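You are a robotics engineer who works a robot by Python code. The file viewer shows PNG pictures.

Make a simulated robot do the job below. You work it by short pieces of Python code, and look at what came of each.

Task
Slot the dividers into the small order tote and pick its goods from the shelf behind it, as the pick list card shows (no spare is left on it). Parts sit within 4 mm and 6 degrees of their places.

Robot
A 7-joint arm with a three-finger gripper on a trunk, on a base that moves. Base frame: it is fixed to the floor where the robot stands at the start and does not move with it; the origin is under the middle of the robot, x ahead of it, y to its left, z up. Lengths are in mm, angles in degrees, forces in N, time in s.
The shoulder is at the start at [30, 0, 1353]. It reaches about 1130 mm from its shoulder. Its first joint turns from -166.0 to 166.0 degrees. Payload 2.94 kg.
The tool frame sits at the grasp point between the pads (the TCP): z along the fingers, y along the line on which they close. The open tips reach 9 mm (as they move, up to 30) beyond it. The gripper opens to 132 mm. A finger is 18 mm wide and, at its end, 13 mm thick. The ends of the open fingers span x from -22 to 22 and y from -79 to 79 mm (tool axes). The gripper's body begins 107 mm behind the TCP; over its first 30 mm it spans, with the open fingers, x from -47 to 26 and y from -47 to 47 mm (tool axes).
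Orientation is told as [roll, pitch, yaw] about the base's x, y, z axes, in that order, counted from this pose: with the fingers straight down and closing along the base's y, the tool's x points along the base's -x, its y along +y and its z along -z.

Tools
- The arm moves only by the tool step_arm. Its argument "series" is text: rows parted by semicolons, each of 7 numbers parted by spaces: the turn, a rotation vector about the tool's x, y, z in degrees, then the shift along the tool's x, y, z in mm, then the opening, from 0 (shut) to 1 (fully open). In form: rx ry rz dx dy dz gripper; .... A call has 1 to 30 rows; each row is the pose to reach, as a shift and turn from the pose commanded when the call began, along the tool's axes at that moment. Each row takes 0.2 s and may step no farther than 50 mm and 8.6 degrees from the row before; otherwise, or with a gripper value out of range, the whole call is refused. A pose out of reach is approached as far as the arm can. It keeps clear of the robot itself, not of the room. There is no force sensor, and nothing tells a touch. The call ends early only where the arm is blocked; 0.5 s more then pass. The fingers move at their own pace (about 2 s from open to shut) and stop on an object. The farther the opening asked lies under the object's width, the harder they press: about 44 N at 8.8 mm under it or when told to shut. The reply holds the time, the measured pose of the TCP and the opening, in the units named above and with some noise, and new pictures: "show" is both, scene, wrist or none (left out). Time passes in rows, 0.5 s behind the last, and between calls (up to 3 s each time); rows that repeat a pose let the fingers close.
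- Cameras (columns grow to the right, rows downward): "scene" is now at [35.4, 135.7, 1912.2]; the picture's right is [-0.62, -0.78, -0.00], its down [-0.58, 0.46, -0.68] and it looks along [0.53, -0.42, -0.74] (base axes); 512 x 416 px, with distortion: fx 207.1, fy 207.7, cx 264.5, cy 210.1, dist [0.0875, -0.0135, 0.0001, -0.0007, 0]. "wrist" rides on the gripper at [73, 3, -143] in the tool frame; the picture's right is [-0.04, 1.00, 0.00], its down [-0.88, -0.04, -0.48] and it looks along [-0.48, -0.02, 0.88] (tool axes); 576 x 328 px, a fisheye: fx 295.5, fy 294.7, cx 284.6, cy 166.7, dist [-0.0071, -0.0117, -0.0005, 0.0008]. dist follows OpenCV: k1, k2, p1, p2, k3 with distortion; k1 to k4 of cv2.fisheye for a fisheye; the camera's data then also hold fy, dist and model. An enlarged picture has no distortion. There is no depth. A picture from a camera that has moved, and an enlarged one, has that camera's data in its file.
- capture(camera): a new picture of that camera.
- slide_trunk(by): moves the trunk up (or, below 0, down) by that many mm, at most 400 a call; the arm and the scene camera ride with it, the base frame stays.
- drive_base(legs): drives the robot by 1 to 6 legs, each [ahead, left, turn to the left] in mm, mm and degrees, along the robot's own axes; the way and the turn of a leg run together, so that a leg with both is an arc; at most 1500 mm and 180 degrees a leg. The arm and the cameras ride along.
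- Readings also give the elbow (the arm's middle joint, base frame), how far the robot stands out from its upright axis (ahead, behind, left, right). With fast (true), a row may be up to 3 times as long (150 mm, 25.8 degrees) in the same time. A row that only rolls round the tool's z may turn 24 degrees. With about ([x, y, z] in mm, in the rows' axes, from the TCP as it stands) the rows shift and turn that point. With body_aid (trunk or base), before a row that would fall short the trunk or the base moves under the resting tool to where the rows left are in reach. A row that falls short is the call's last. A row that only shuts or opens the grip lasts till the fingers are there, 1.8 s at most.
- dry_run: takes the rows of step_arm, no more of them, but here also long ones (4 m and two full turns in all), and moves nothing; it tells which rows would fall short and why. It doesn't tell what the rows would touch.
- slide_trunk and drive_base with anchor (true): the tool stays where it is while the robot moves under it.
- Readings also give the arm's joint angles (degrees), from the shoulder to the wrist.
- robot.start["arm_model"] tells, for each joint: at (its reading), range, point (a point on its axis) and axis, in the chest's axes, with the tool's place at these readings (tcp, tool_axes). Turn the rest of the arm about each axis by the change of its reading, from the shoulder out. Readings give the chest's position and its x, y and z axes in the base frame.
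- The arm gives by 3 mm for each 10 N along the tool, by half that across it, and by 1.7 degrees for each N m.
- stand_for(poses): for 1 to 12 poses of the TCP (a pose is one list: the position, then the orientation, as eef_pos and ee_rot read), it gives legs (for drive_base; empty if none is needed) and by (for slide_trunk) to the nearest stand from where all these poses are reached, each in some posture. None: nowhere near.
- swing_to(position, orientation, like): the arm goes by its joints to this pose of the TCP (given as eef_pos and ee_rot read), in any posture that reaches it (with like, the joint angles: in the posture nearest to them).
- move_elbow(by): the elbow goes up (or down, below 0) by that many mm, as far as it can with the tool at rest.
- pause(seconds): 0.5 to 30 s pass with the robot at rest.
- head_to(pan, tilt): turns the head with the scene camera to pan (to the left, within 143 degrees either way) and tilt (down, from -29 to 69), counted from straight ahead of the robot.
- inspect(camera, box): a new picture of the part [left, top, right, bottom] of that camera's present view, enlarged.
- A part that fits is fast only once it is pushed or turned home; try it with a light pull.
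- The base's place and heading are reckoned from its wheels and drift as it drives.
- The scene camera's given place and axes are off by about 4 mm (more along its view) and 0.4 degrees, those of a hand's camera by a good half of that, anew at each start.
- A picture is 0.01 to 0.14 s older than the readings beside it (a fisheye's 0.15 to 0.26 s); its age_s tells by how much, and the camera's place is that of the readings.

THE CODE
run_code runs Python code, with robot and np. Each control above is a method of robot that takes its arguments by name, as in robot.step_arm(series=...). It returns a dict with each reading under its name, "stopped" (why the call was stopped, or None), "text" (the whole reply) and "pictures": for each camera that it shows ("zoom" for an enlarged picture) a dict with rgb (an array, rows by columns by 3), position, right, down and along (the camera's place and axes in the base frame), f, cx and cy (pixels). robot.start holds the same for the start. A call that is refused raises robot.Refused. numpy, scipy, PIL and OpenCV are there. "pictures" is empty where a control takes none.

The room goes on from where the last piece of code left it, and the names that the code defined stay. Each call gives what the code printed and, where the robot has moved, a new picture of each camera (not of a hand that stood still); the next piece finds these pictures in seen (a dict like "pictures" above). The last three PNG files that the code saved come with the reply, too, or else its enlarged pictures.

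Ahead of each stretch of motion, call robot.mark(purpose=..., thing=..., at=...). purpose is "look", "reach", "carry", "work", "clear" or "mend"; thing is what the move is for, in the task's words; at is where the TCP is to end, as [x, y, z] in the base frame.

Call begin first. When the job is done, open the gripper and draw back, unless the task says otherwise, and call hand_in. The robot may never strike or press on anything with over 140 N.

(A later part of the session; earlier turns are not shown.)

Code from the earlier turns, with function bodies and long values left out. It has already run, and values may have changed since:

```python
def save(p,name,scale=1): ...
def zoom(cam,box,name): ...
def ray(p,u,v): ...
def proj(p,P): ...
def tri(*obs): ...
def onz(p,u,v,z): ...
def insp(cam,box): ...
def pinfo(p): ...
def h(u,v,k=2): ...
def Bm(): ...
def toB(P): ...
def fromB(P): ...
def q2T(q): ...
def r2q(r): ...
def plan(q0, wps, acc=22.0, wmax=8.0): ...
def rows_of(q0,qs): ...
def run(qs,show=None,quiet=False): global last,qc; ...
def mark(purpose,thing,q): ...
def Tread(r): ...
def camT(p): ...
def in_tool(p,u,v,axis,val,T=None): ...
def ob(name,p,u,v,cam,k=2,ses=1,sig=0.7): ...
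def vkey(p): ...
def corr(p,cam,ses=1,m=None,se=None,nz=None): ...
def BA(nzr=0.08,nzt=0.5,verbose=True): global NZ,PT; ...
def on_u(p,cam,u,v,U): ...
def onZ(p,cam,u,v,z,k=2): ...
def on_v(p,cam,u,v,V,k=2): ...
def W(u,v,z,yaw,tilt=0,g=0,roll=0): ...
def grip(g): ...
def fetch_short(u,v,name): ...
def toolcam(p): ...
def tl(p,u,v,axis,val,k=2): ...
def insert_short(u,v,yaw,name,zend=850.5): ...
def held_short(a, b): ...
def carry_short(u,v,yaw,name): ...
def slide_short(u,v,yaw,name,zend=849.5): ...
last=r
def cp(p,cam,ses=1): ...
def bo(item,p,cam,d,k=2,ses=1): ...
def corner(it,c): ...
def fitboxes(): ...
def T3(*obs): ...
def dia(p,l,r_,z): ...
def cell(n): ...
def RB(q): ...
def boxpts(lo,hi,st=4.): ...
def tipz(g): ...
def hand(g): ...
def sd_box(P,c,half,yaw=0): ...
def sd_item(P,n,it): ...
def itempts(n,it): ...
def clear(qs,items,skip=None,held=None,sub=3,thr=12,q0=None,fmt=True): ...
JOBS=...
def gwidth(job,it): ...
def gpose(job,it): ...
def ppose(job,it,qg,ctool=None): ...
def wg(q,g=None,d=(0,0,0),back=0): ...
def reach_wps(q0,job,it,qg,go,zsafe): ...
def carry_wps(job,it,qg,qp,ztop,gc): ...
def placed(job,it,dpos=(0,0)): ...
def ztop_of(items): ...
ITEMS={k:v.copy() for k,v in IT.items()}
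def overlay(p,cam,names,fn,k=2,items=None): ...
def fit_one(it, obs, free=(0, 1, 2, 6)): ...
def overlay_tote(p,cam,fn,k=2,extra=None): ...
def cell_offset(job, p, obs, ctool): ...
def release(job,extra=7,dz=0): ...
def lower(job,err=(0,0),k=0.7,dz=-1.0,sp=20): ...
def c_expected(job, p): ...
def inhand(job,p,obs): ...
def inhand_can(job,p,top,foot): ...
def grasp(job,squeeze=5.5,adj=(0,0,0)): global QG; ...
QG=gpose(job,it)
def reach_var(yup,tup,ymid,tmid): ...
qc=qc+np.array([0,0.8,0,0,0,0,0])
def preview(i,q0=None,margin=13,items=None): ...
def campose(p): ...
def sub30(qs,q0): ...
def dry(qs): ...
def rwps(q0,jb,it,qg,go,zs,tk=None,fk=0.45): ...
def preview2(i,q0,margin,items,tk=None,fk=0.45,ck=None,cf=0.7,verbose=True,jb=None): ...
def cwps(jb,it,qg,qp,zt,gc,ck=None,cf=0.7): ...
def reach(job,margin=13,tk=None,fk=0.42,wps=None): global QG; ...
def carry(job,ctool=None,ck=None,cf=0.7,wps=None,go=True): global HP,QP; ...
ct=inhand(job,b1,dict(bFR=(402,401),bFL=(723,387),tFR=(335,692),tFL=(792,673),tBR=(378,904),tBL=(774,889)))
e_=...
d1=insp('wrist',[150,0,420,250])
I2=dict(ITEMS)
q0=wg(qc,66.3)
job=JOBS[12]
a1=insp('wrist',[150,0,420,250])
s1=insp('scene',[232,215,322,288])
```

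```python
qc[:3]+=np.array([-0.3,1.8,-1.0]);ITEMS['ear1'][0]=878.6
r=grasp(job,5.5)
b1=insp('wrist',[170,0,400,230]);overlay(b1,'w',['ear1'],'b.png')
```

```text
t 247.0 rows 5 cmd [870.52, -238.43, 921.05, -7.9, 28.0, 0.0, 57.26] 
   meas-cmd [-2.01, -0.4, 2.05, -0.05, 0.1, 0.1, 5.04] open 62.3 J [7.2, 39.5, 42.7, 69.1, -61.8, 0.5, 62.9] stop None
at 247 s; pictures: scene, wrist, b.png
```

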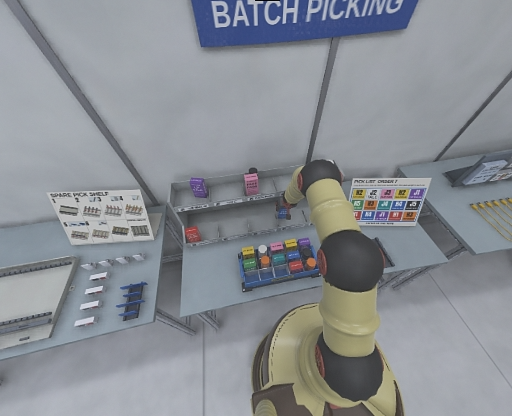

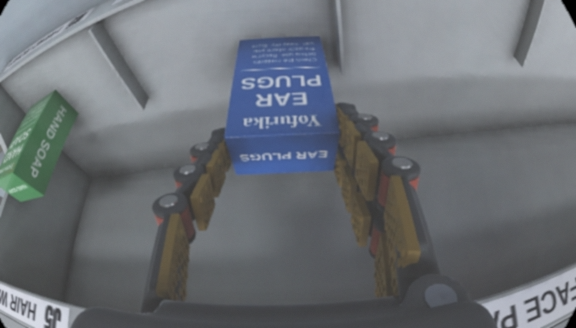

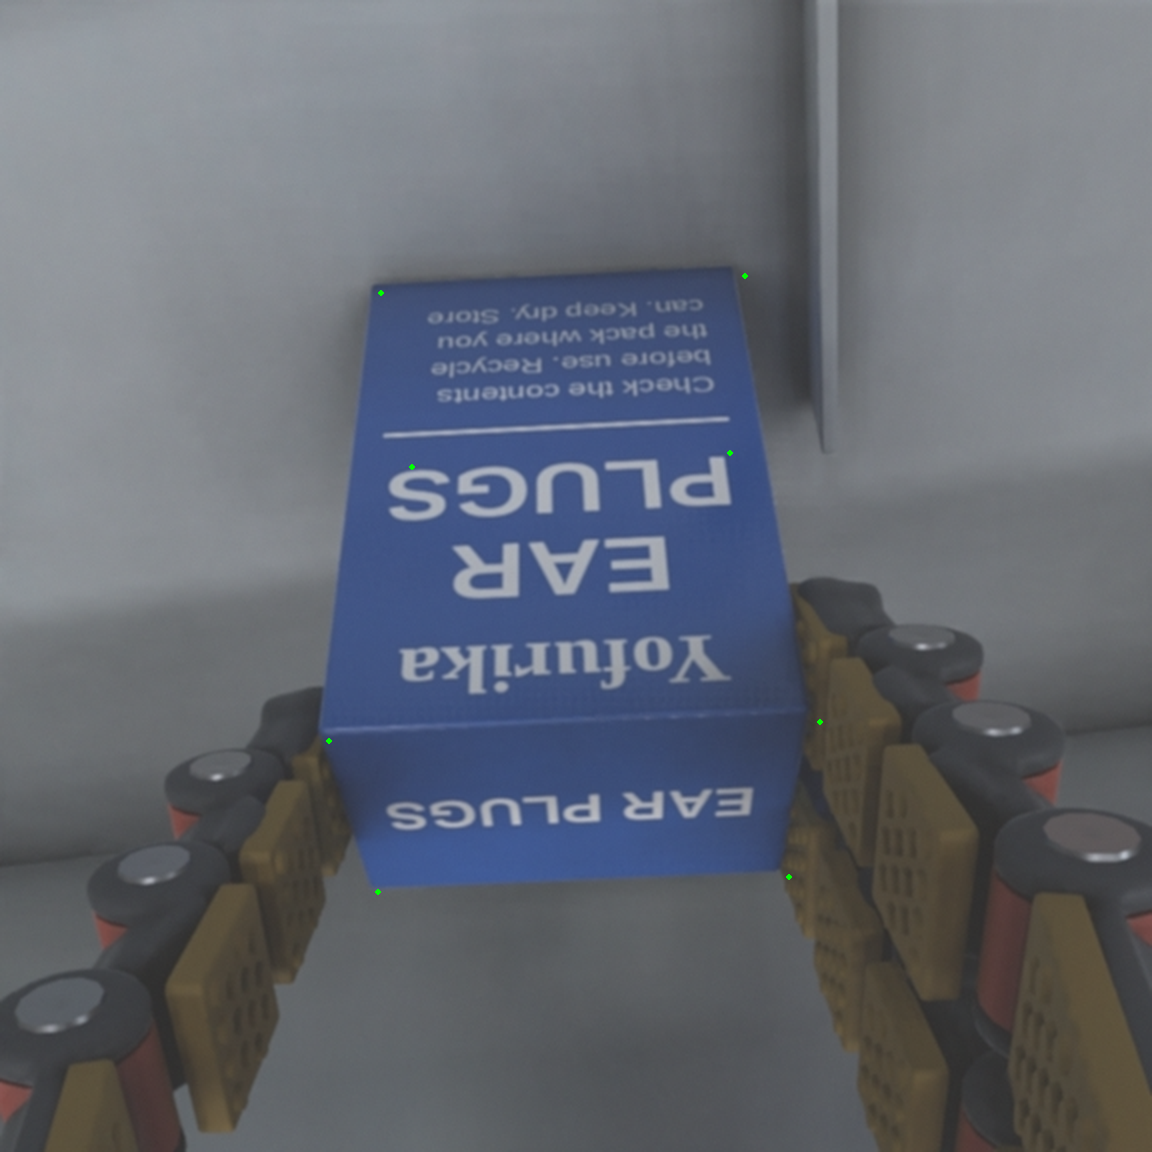

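```python
ct=inhand(job,b1,dict(bFR=(372,286),bFL=(734,268),tFR=(320,730),tFL=(807,709),tBR=(372,887),tBL=(780,870)))
carry(job,ct,go=False)
it=ITEMS['ear1'];gc=qc[6]
wps=cwps(job,it,QG,QP,ztop_of(ITEMS),gc);B=list(plan(qc,wps));B+=list(plan(B[-1],[(wg(QP,gc),18)]))
I2=dict(ITEMS);I2['ear1']=placed(job,it)
jb=JOBS[13];qg=gpose(jb,I2['cough1'])
for tk in (None,0):
    A=list(plan(B[-1],rwps(B[-1],jb,I2['cough1'],qg,72,ztop_of(I2)+62,tk,0.42)))
    print(tk,len(B),len(A),dry(B+A))
for w_ in wps: print(w_)
```

```text
foot shift (bench axes) [-1.1 -1.  -0.7] rot [-0.3  0.   0.2] scale 0.996 rms 0.8
clear: h-upper:10.5@1 h-ulip:10.5@1
every row is in reach
None 20 17 every row is in reach
0 20 17 every row is in reach
(array([ 870.5, -238.4,  957.1,   -7.9,   28. ,    0. ,   57.3]), 25, 12)
(array([ 736.9, -229.7, 1042.4,   -7.9,   28. ,    0. ,   57.3]), 46, 36)
(array([ 517.8,  -64.5, 1042.4,    0. ,   28. ,    0. ,   57.3]), 46, 22)
(array([517.8, -64.5, 965. ,   0. ,  28. ,   0. ,  57.3]), 24)
at 247 s; pictures: scene, wrist
```

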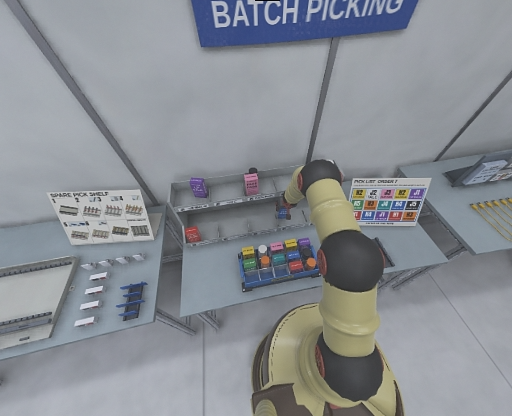

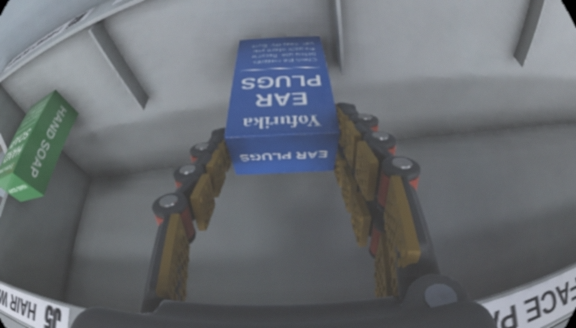

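```python
wps[0]=(wg(wps[0][0],d=(-9,0,-2)),25,12)
r=carry(job,ct,wps=wps)
c1_=insp('wrist',[150,0,420,250]);overlay_tote(c1_,'w','c.png')
```

```text
clear: 
every row is in reach
t 251.1 rows 15 cmd [517.79, -64.45, 964.96, 0.0, 28.0, 0.0, 57.26] 
   meas-cmd [1.04, -1.33, 1.94, -0.25, 0.1, 0.0, 5.04] open 62.3 J [-18.5, -28.5, 96.3, 96.4, -140.7, 14.1, 158.7] stop None
at 251 s; pictures: scene, wrist, c.png
```

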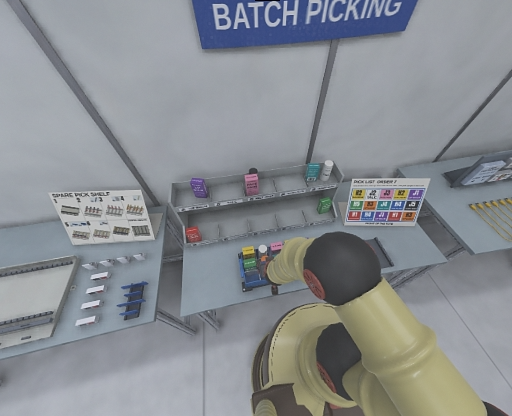

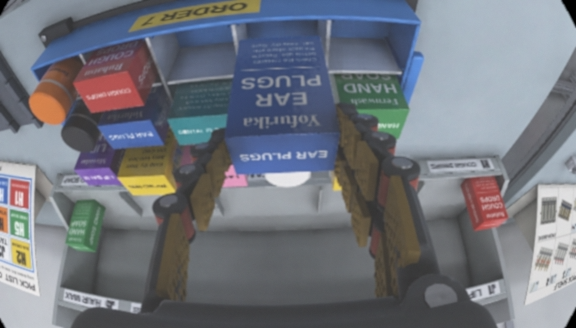

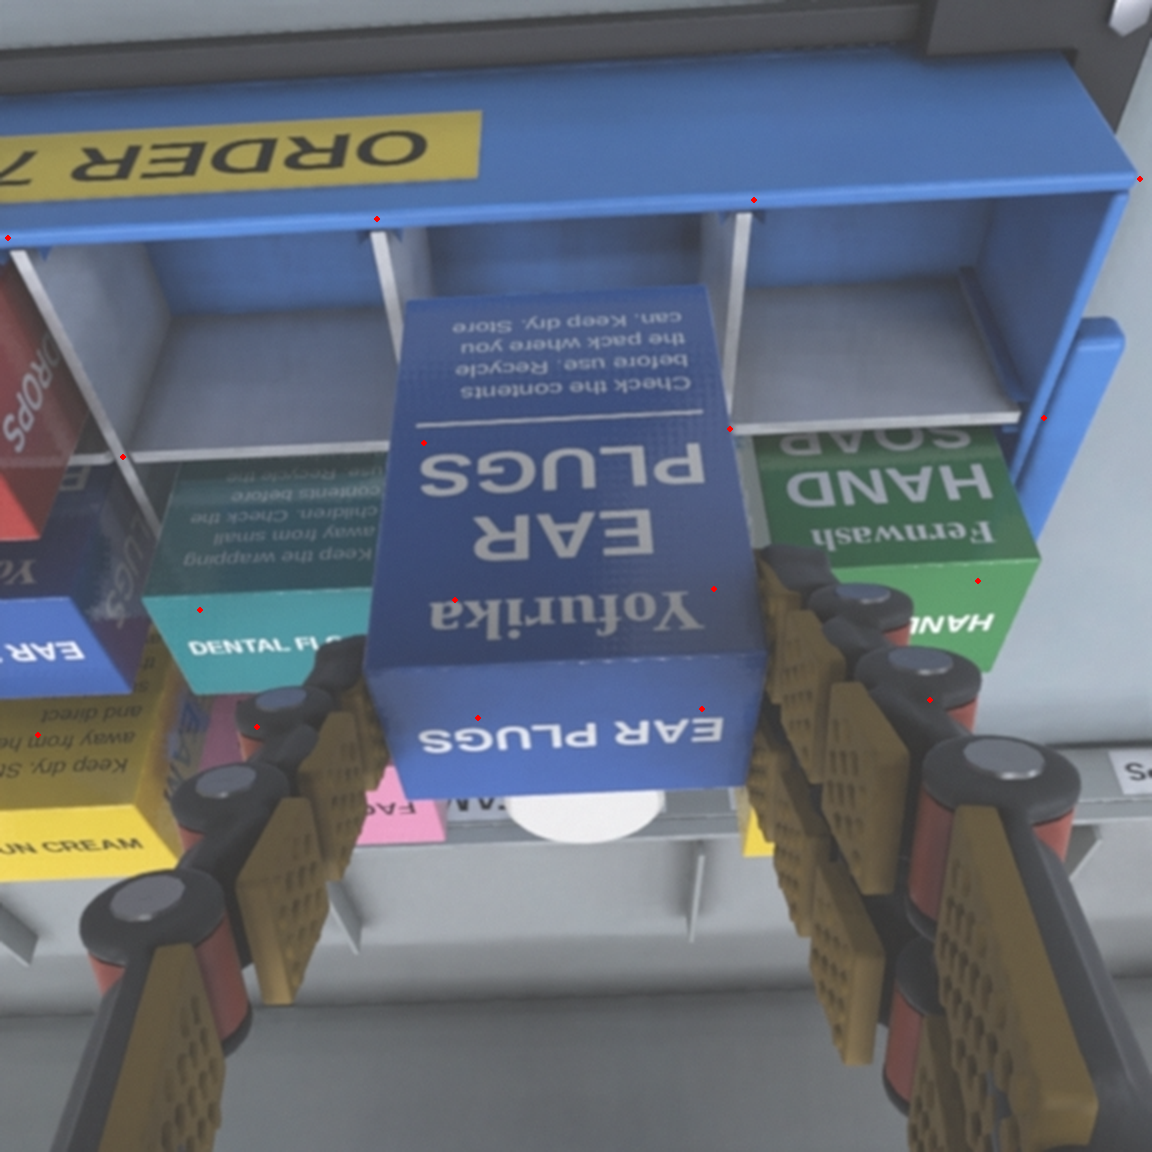

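```python
e_=cell_offset(job,c1_,{(-85,38.3):(377,226),(-85,115):(745,208),(-85,-38.3):(15,245),(-28.25,-38.3):(122,457),(-28.25,115):(728,429),(-85,192):(1128,185)},ct)
q=QP.copy();q[:2]-=0.6*e_[:2];q[2]-=1;q[6]=qc[6];m=q.copy();m[2]=qc[2]-7
B=list(plan(qc,[(m,12,3),(q,17)]));print(dry(B));print(dry(B+[wg(q,d=(0,0,-12))]))
print(last['text'])
```

```text
tote shift in picture [ 2.2 -0.8 -1.9] rms 1.04 foot - place [-0.4  0.4 74.2]
every row is in reach
would fall short: row 6 (row 6: joint 3, 7 at its end (1 is at the shoulder); short by 14.0 mm and 1.0 degrees; another posture of the arm reaches the last pose; with body_aid the robot looks for a place from which the rows are in reach)
t: 251.1
eef_pos: [484.3, -197.4, 966.9]
ee_rot: [0.0, -28.1, -15.2]
opening: 62.3
joint angles: [-18.5, -28.5, 96.3, 96.4, -140.7, 14.1, 158.7]
elbow: [207.5, -173.1, 1590.6]
joints allow a turn about the tool's z of: [10.0, -350.0]
trunk travel left (down, up): [-409.0, 131.0]
robot x, y, heading: [63.1, -176.2, -14.2]
stands out: [447.0, 291.0, 277.0, 270.0]
chest position: [67.2, -173.3, 1347.9]
chest axes: [[0.9689, -0.2476, -0.0024], [0.2476, 0.9689, -0.0015], [0.0027, 0.0008, 1.0]]
head pan, tilt: [-12.1, 53.0]
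at 251 s; pictures: scene, wrist
```

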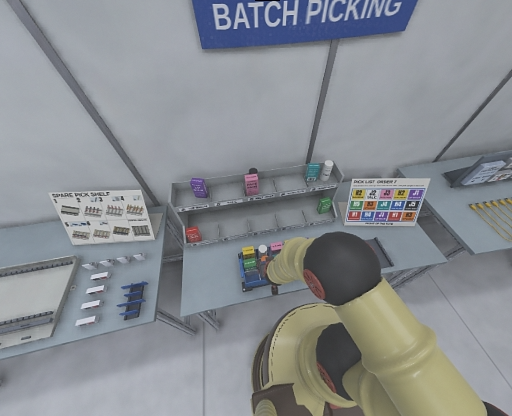

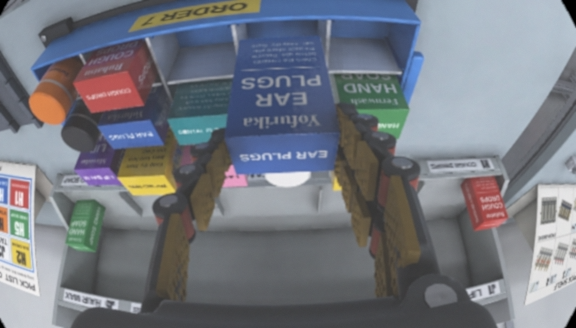

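```python
m0=r2q(last)
r=robot.slide_trunk(by=-45);print(r['text']);last=r
m1=r2q(r);print(m1-m0)
qc[2]-=45;print(m1-qc)
d1=insp('wrist',[150,0,420,250]);overlay_tote(d1,'w','d.png')
```

```text
t: 252.3
eef_pos: [485.7, -195.2, 920.8]
ee_rot: [0.0, -28.1, -15.1]
opening: 62.3
joint angles: [-18.5, -28.5, 96.3, 96.4, -140.4, 14.0, 158.5]
elbow: [209.6, -173.1, 1547.2]
trunk travel left (down, up): [-364.0, 176.0]
robot x, y, heading: [63.1, -176.3, -14.2]
stands out: [446.0, 291.0, 277.0, 270.0]
chest position: [66.5, -174.6, 1301.8]
chest axes: [[0.9689, -0.2476, -0.0021], [0.2476, 0.9689, -0.0014], [0.0024, 0.0008, 1.0]]
head pan, tilt: [-12.1, 53.0]
[  0.8   2.5 -46.1   0.1   0.    0.    0. ]
[ 1.8  1.2  0.8 -0.2  0.1  0.   5. ]
at 252 s; pictures: scene, wrist, d.png
```

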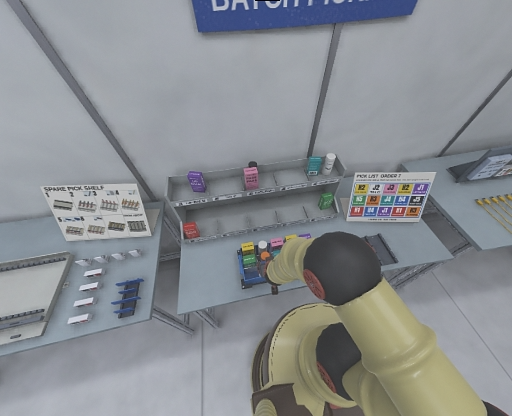

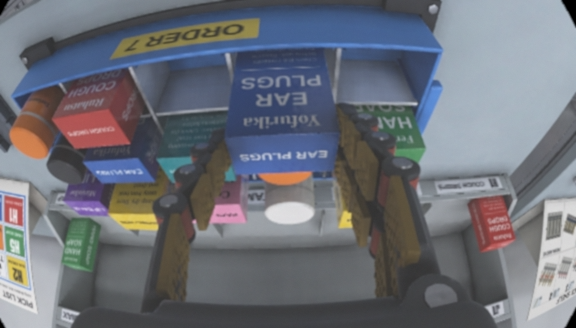

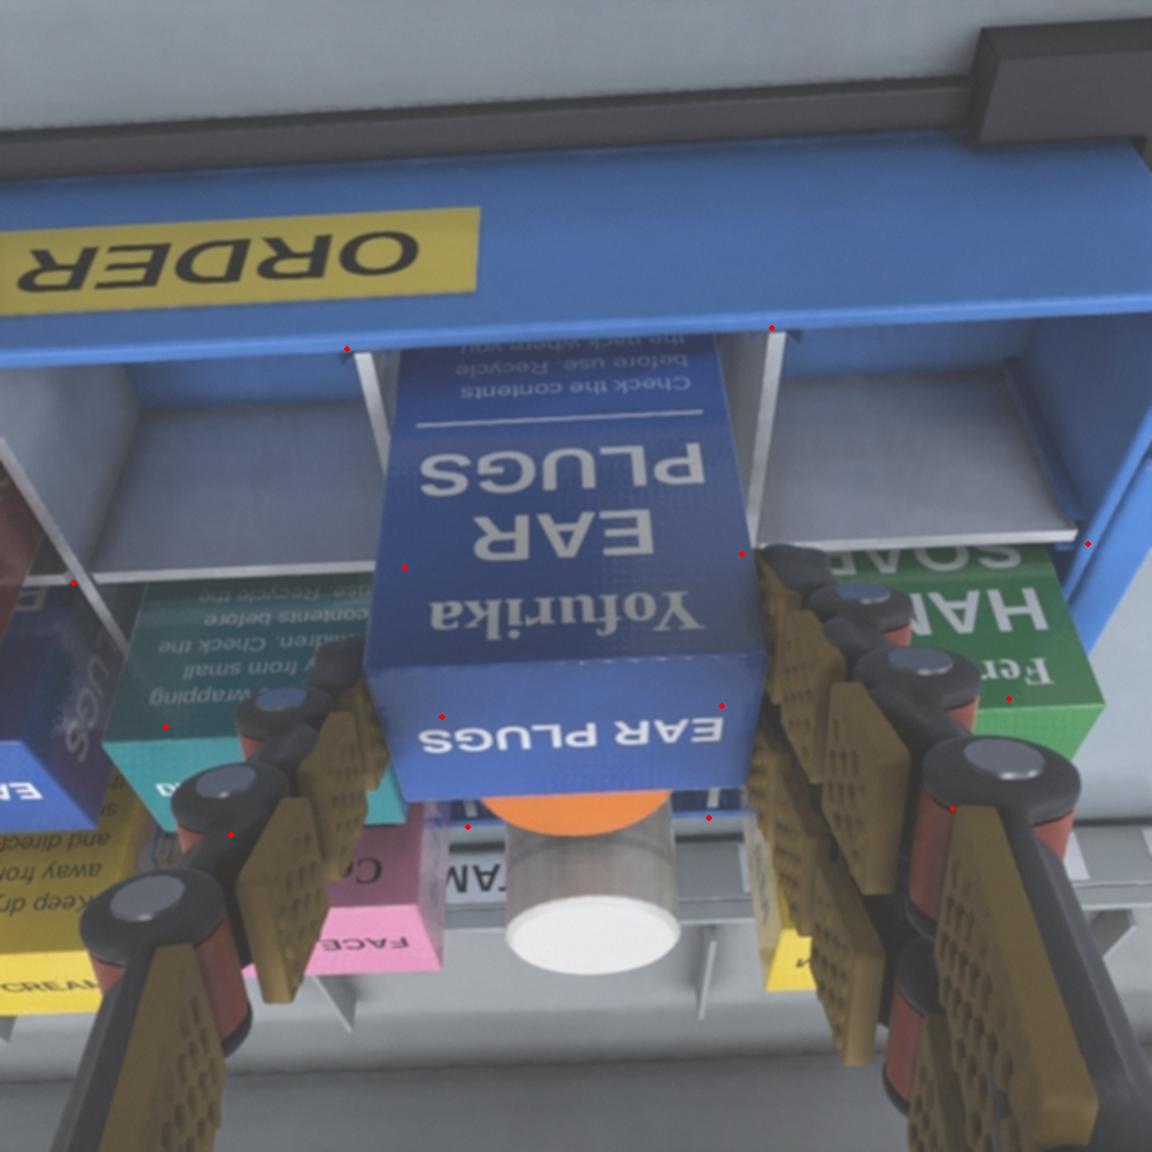

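```python
e2=cell_offset(job,d1,{(-85,38.3):(361,346),(-85,115):(778,326),(-28.25,-38.3):(86,578),(-28.25,115):(752,545)},ct)
q=wg(qc,d=(-0.5*e2[0],-0.5*e2[1],0));q[2]=QP[2]-0.7;print(q-qc)
B=list(plan(qc,[(q,13)]));t=dry(B);print(t);assert t.startswith('every row')
r=run(B)
d1=insp('wrist',[150,0,420,250]);overlay_tote(d1,'w','d.png')
```

```text
tote shift in picture [ 0.7  2.  -2. ] rms 1.17 foot - place [ 0.7 -0.8 31.1]
[ -0.3   0.4 -28.7   0.    0.    0.    0. ]
every row is in reach
t 253.4 rows 3 cmd [517.45, -64.06, 891.26, 0.0, 28.0, 0.0, 57.26] 
   meas-cmd [-1.06, 0.84, 1.14, -0.15, 0.1, 0.0, 5.04] open 62.3 J [-18.8, -21.1, 96.4, 93.6, -149.4, 18.0, 168.1] stop None
at 253 s; pictures: scene, wrist, d.png
```

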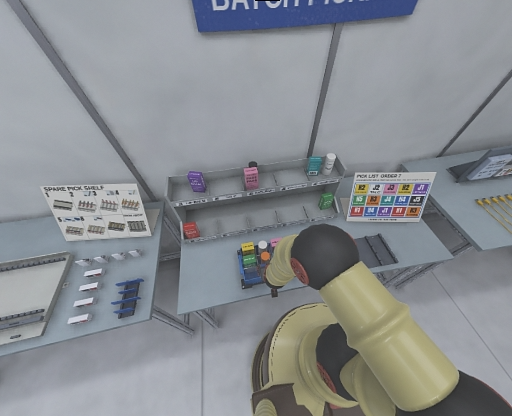

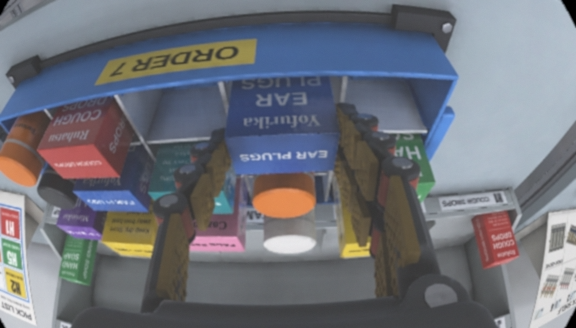

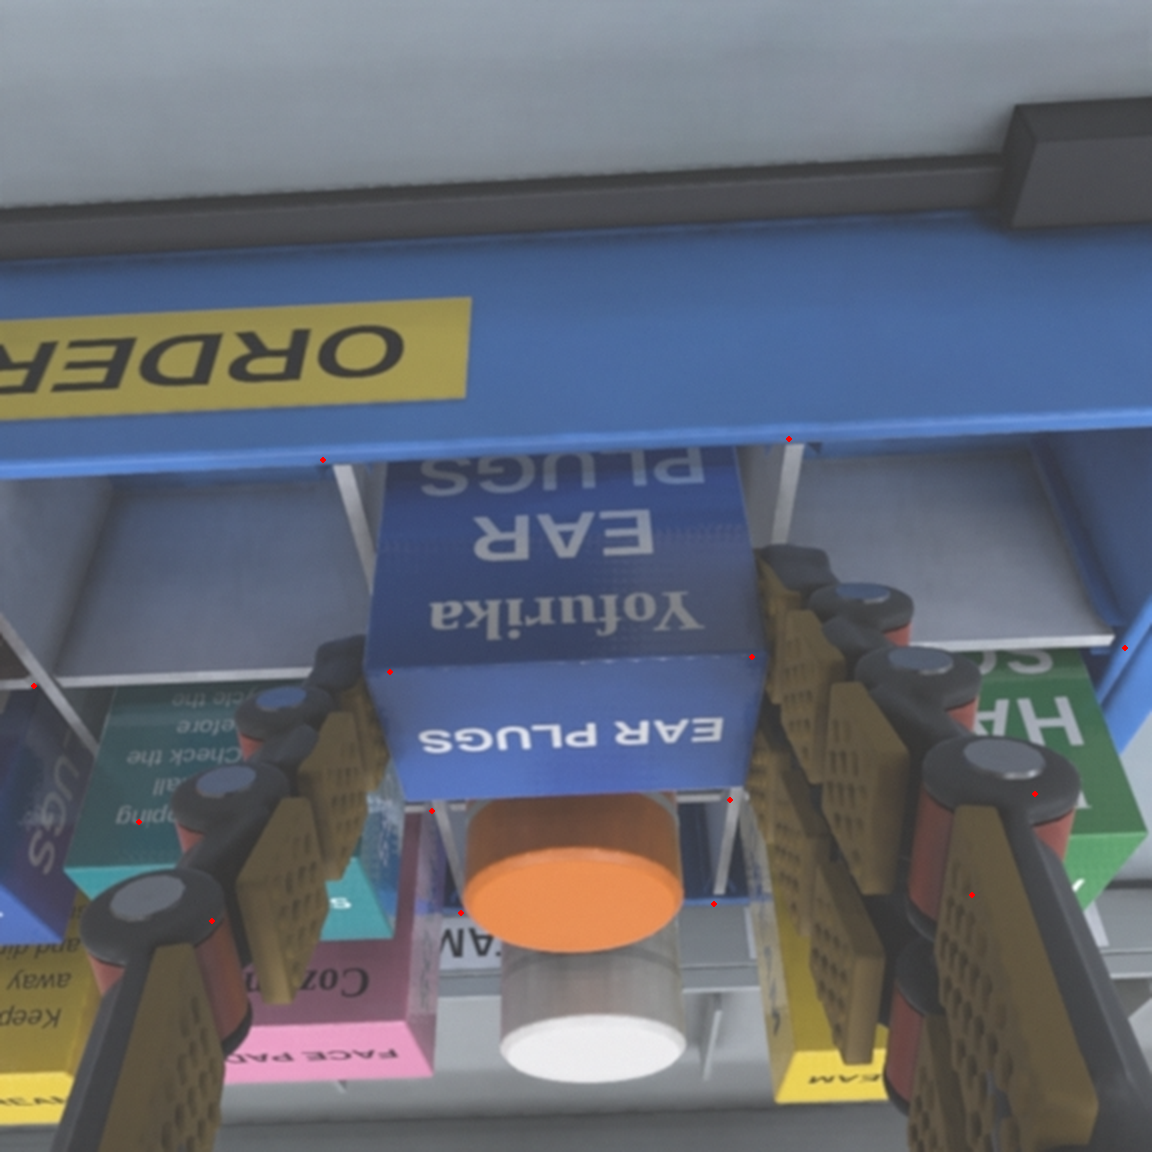

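```python
e2=cell_offset(job,d1,{(-85,38.3):(341,457),(-85,115):(795,436),(-28.25,-38.3):(47,682),(28.25,38.3):(444,805),(28.25,115):(736,795)},ct)
I2=dict(ITEMS);I2[job[0]]=placed(job,ITEMS[job[0]])
q0=wg(qc,70)
print(clear([q0,wg(q0,d=(0,0,40))],I2,sub=8))
for jb in [('cough1','F1',0,12,13,0,(0,2.5)),('cough1','F1',0,9,13,0,(0,2.5)),('cough1','F1',0,12,15,0,(0,2.5))]:
    preview2(13,q0,12,I2,jb=jb)
    it=I2['cough1'];qp=ppose(jb,it,gpose(jb,it));I3=dict(I2);I3['cough1']=placed(jb,it)
    print([clear([wg(qp,60.9+ex),wg(qp,60.9+ex,d=(0,0,40))],I3,sub=8) for ex in (0,4,5.5)])
```

```text
tote shift in picture [ 1.2  2.  -2.1] rms 0.96 foot - place [-0.3  0.1  1.2]
h-ear1:2.1@0 h-tv115:10.2@0 h-soap1:11.5@0
reach rows 17 clear h-ear1:2.1@0 h-cough1:6.0@15 h-soap1:11.6@0
carry rows 19 clear h-ear1:2.5@18 p-tv192:4.2@14 p-llip:5.9@0 p-tu-28:7.1@14 p-tu-85:7.2@15 p-tv115:9.0@14
(None, 0.45, None, 0.7) 17 19 | every row is in reach | every row is in reach
['h-cough1:0.0@0 h-ear1:2.5@0', 'h-ear1:1.6@0 h-cough1:2.0@0', 'h-ear1:1.7@0 h-cough1:2.8@0']
reach rows 17 clear h-ear1:2.1@0 h-cough1:6.0@16 h-soap1:11.6@0
carry rows 19 clear h-ear1:2.9@18 p-tv192:4.2@14 p-llip:5.9@0 p-tu-28:7.1@14 p-tu-85:7.2@14 p-tv115:9.0@14
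(None, 0.45, None, 0.7) 17 19 | every row is in reach | every row is in reach
['h-cough1:0.0@0 h-ear1:2.9@0', 'h-cough1:2.0@0 h-ear1:2.3@0', 'h-ear1:2.1@0 h-cough1:2.8@0']
reach rows 17 clear h-ear1:2.1@0 h-cough1:6.0@15 h-soap1:11.6@0
carry rows 19 clear h-ear1:1.1@18 p-tv192:4.2@14 p-llip:5.9@0 p-tu-28:7.1@14 p-tu-85:7.2@14 p-tv115:9.0@14
(None, 0.45, None, 0.7) 17 19 | every row is in reach | every row is in reach
['h-cough1:0.0@0 h-ear1:1.1@0', 'h-ear1:0.2@0 h-cough1:2.0@0', 'h-ear1:-0.3@0 h-cough1:2.8@0']
at 253 s; pictures: scene, wrist
```

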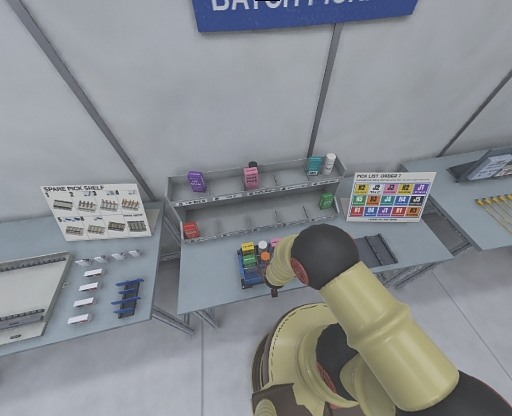

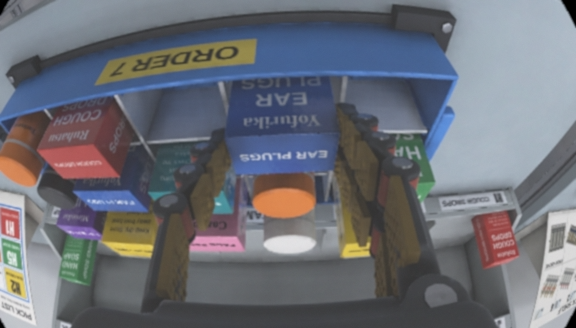

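```python
JOBS[13]=('cough1','F1',0,10,12,0,(0,2.0))
preview2(13,q0,12,I2)
release(job,8,-0.3)
job=JOBS[13]; r=reach(job,12)
a1=insp('wrist',[150,0,420,250]);overlay(a1,'w',list(ITEMS),'a.png')
s1=insp('scene',[230,210,325,290]);save(s1,'s.png',1)
```

```text
reach rows 17 clear h-ear1:2.1@0 h-cough1:6.0@16 h-soap1:11.6@0
carry rows 19 clear h-ear1:3.2@18 p-tv192:4.7@14 p-llip:5.9@0 p-tu-28:7.1@14 p-tu-85:7.2@15 p-tv115:8.5@14
(None, 0.45, None, 0.7) 17 19 | every row is in reach | every row is in reach
t 255.0 rows 1 cmd [517.45, -64.06, 890.96, 0.0, 28.0, 0.0, 70.3] 
   meas-cmd [-0.79, 0.19, 0.14, -0.45, 0.1, 0.5, 0.1] open 70.4 J [-18.5, -20.9, 96.3, 93.7, -151.6, 18.3, 170.2] stop None
clear: h-ear1:2.2@0 h-cough1:6.0@17 h-soap1:11.5@0
t 258.5 rows 15 cmd [809.5, 298.0, 975.75, 0.9, 10.0, 0.0, 72.86] 
   meas-cmd [-0.22, -0.25, 1.15, -0.25, 0.1, 0.1, -0.46] open 72.4 J [-35.0, 62.6, -1.9, 68.3, -8.3, 42.6, 40.7] stop None
at 258 s; pictures: scene, wrist, a.png, s.png
```

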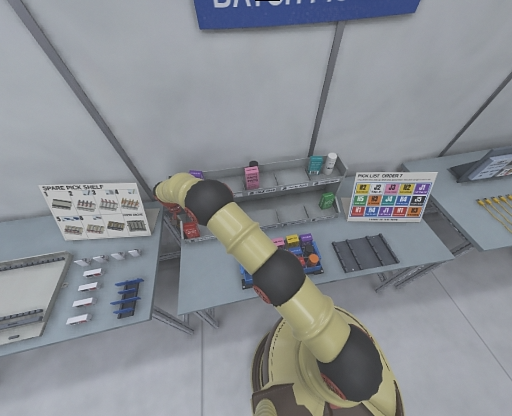

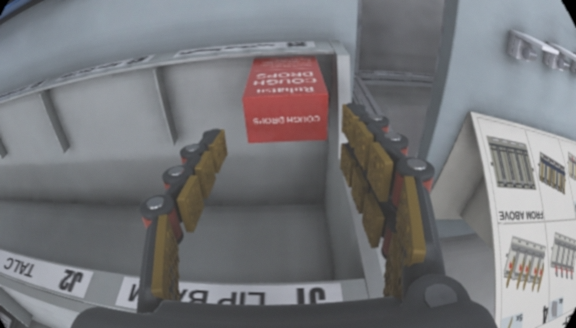

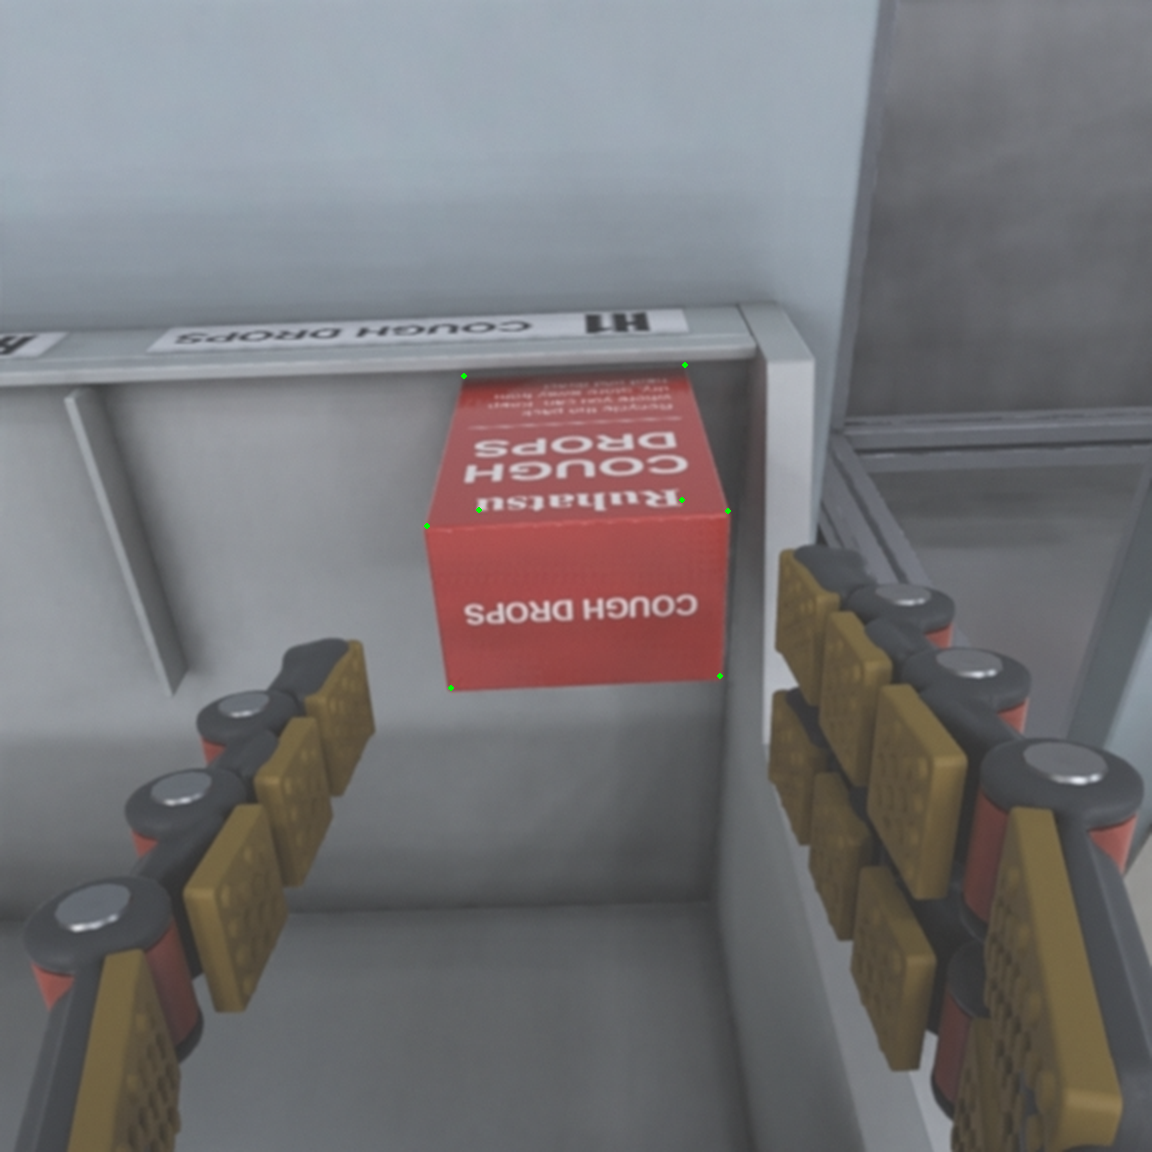

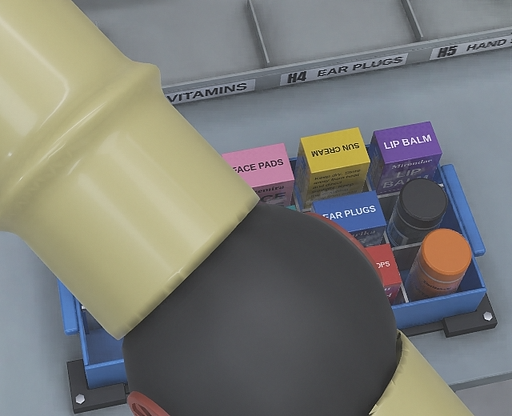

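```python
r=grasp(job,5.5,adj=(0.3,0.3,0))
b1=insp('wrist',[170,0,400,230]);overlay(b1,'w',['cough1'],'b.png')
```

```text
t 260.9 rows 5 cmd [818.13, 298.43, 928.48, 0.9, 10.0, 0.0, 55.36] 
   meas-cmd [0.71, 2.28, 2.62, -0.25, 0.1, 0.1, 5.04] open 60.4 J [-34.7, 67.5, -1.3, 64.1, -8.5, 41.2, 40.7] stop None
at 261 s; pictures: scene, wrist, b.png
```

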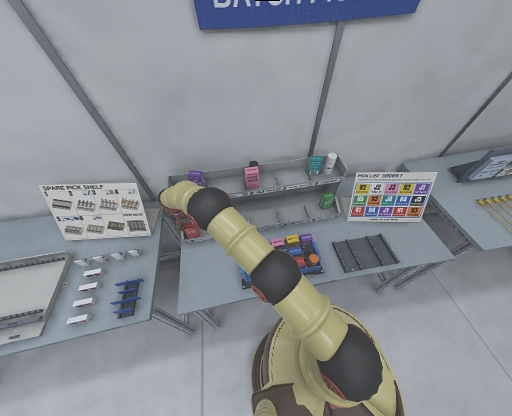

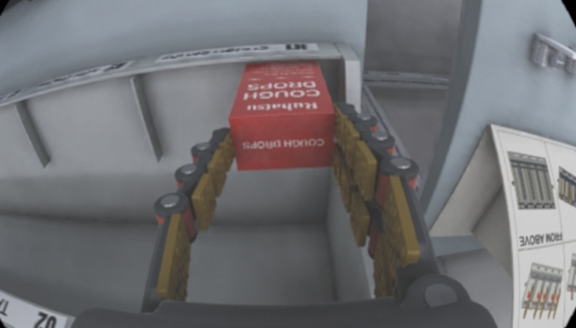

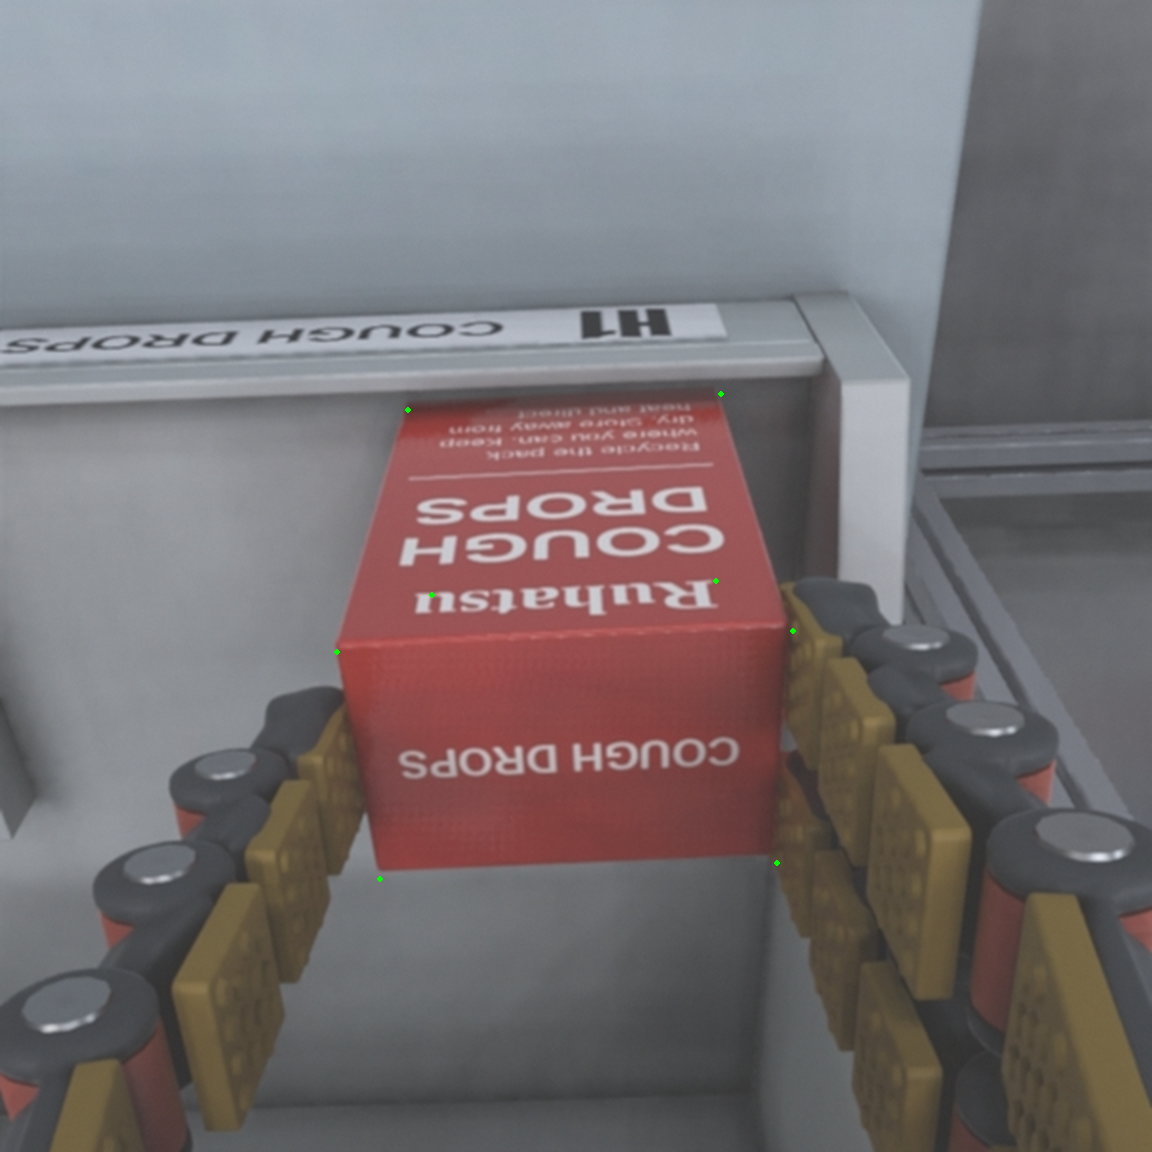

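```python
ct=inhand(job,b1,dict(bFR=(408,405),bFL=(719,390),tFR=(338,644),tFL=(786,622),tBR=(380,870),tBL=(772,854)))
it=ITEMS['cough1'];gc=qc[6];QP=ppose(job,it,QG,ct)
wps=cwps(job,it,QG,QP,ztop_of(ITEMS),gc);wps[0]=(wg(qc,d=(0,0,44)),25,14)
carry(job,ct,wps=wps,go=False)
print(clear(plan(wg(QP,d=(0,0,73)),[(wg(QP,gc),18)]),ITEMS,'cough1',(HP,60.4)))
```

```text
foot shift (bench axes) [-2.  -0.6 -0.7] rot [0.1 0.1 0.4] scale 0.993 rms 0.42
clear: p-llip:3.3@0 p-tv192:12.0@15
every row is in reach
h-ear1:4.2@4 p-tv192:4.7@0 p-tu-28:7.1@0 p-tu-85:7.2@0 p-tv115:8.5@0 h-soap1:11.6@3
at 261 s; pictures: scene, wrist
```

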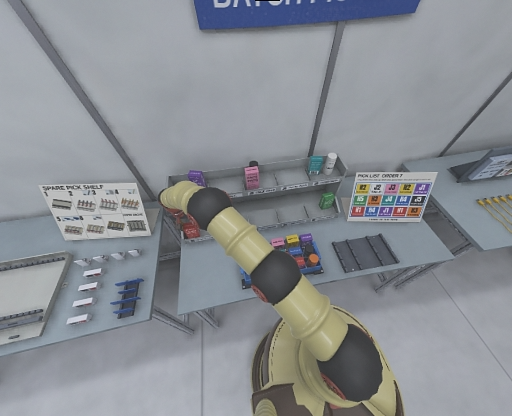

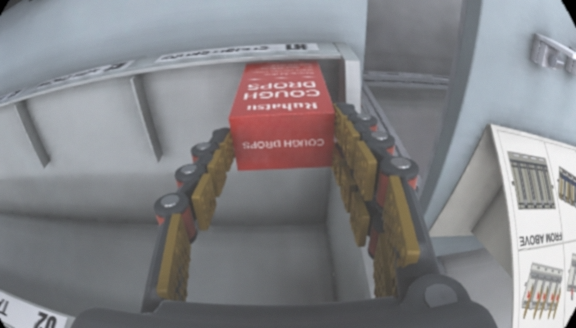

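```python
r=carry(job,ct,wps=wps)
c1_=insp('wrist',[150,0,420,250]);overlay_tote(c1_,'w','c.png')
```

```text
clear: p-llip:3.3@0 p-tv192:12.0@15
every row is in reach
t 264.6 rows 16 cmd [523.65, 15.64, 972.38, 0.0, 10.0, 0.0, 55.36] 
   meas-cmd [-0.14, 2.22, 1.22, 0.05, -0.1, 0.2, 5.04] open 60.4 J [-25.8, 10.0, 40.5, 115.8, -44.0, 6.1, 69.8] stop None
at 265 s; pictures: scene, wrist, c.png
```

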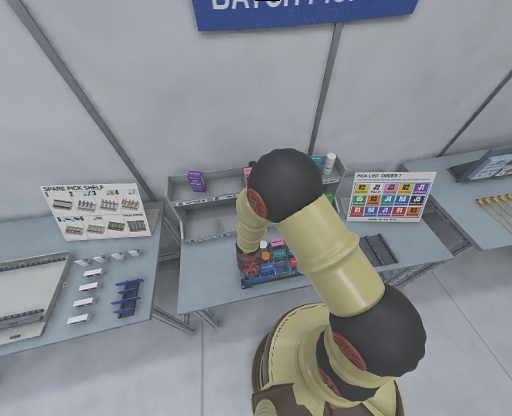

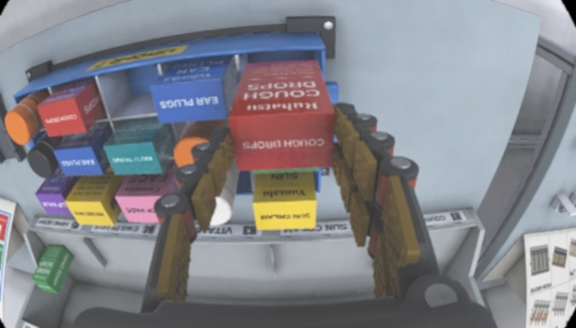

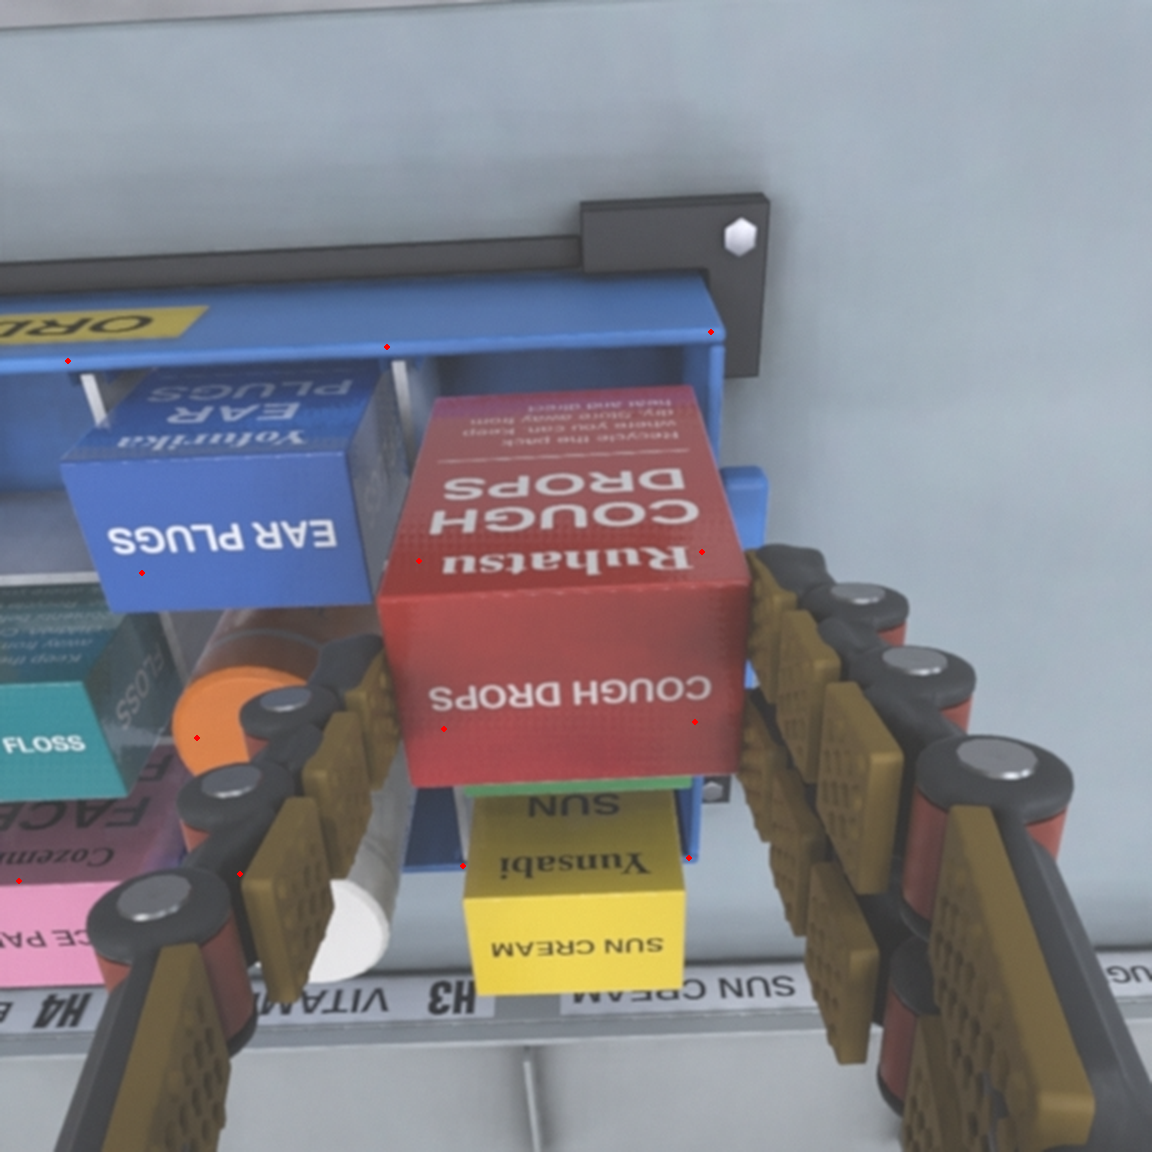

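```python
e_=cell_offset(job,c1_,{(-85,115):(399,356),(-85,38.3):(86,369),(-85,192):(718,338),(85,192):(694,862)},ct)
print([onZ(c1_,'w',*p,786.5+98.9) for p in [(62,461),(346,455),(371,604),(112,611)]],ITEMS['ear1'],cell('F1'))
```

```text
tote shift in picture [ 2.4  2.4 -1.3] rms 0.92 foot - place [-1.6 -0.5 73.5]
[array([507. , -92.2, 885.4]), array([508.4, -30.6, 885.4]), array([544.7, -31.1, 885.4]), array([543.9, -93.2, 885.4])] [525.  -65.3   0.   62.8  36.8  98.9 786.5] [525.   13.4 786.5]
at 265 s; pictures: none, as the robot has not moved
```

```python
r=lower(job,e_,k=0.7,dz=-0.7,sp=16)
d1=insp('wrist',[150,0,420,250]);overlay_tote(d1,'w','d.png')
s1=insp('scene',[230,210,325,290]);save(s1,'s.png',1)
```

```text
clear: h-ear1:3.8@5 p-tv192:4.3@1 p-tu-28:6.0@1 p-tu-85:8.3@1 p-tv115:8.8@1 h-soap1:10.5@4
t 266.1 rows 6 cmd [524.79, 16.0, 898.68, 0.0, 10.0, 0.0, 55.36] 
   meas-cmd [-1.83, 0.05, 1.22, 0.05, -0.1, 0.2, 5.04] open 60.4 J [-25.6, 5.2, 65.1, 97.0, -51.0, 5.4, 76.7] stop None
at 266 s; pictures: scene, wrist, d.png, s.png
```

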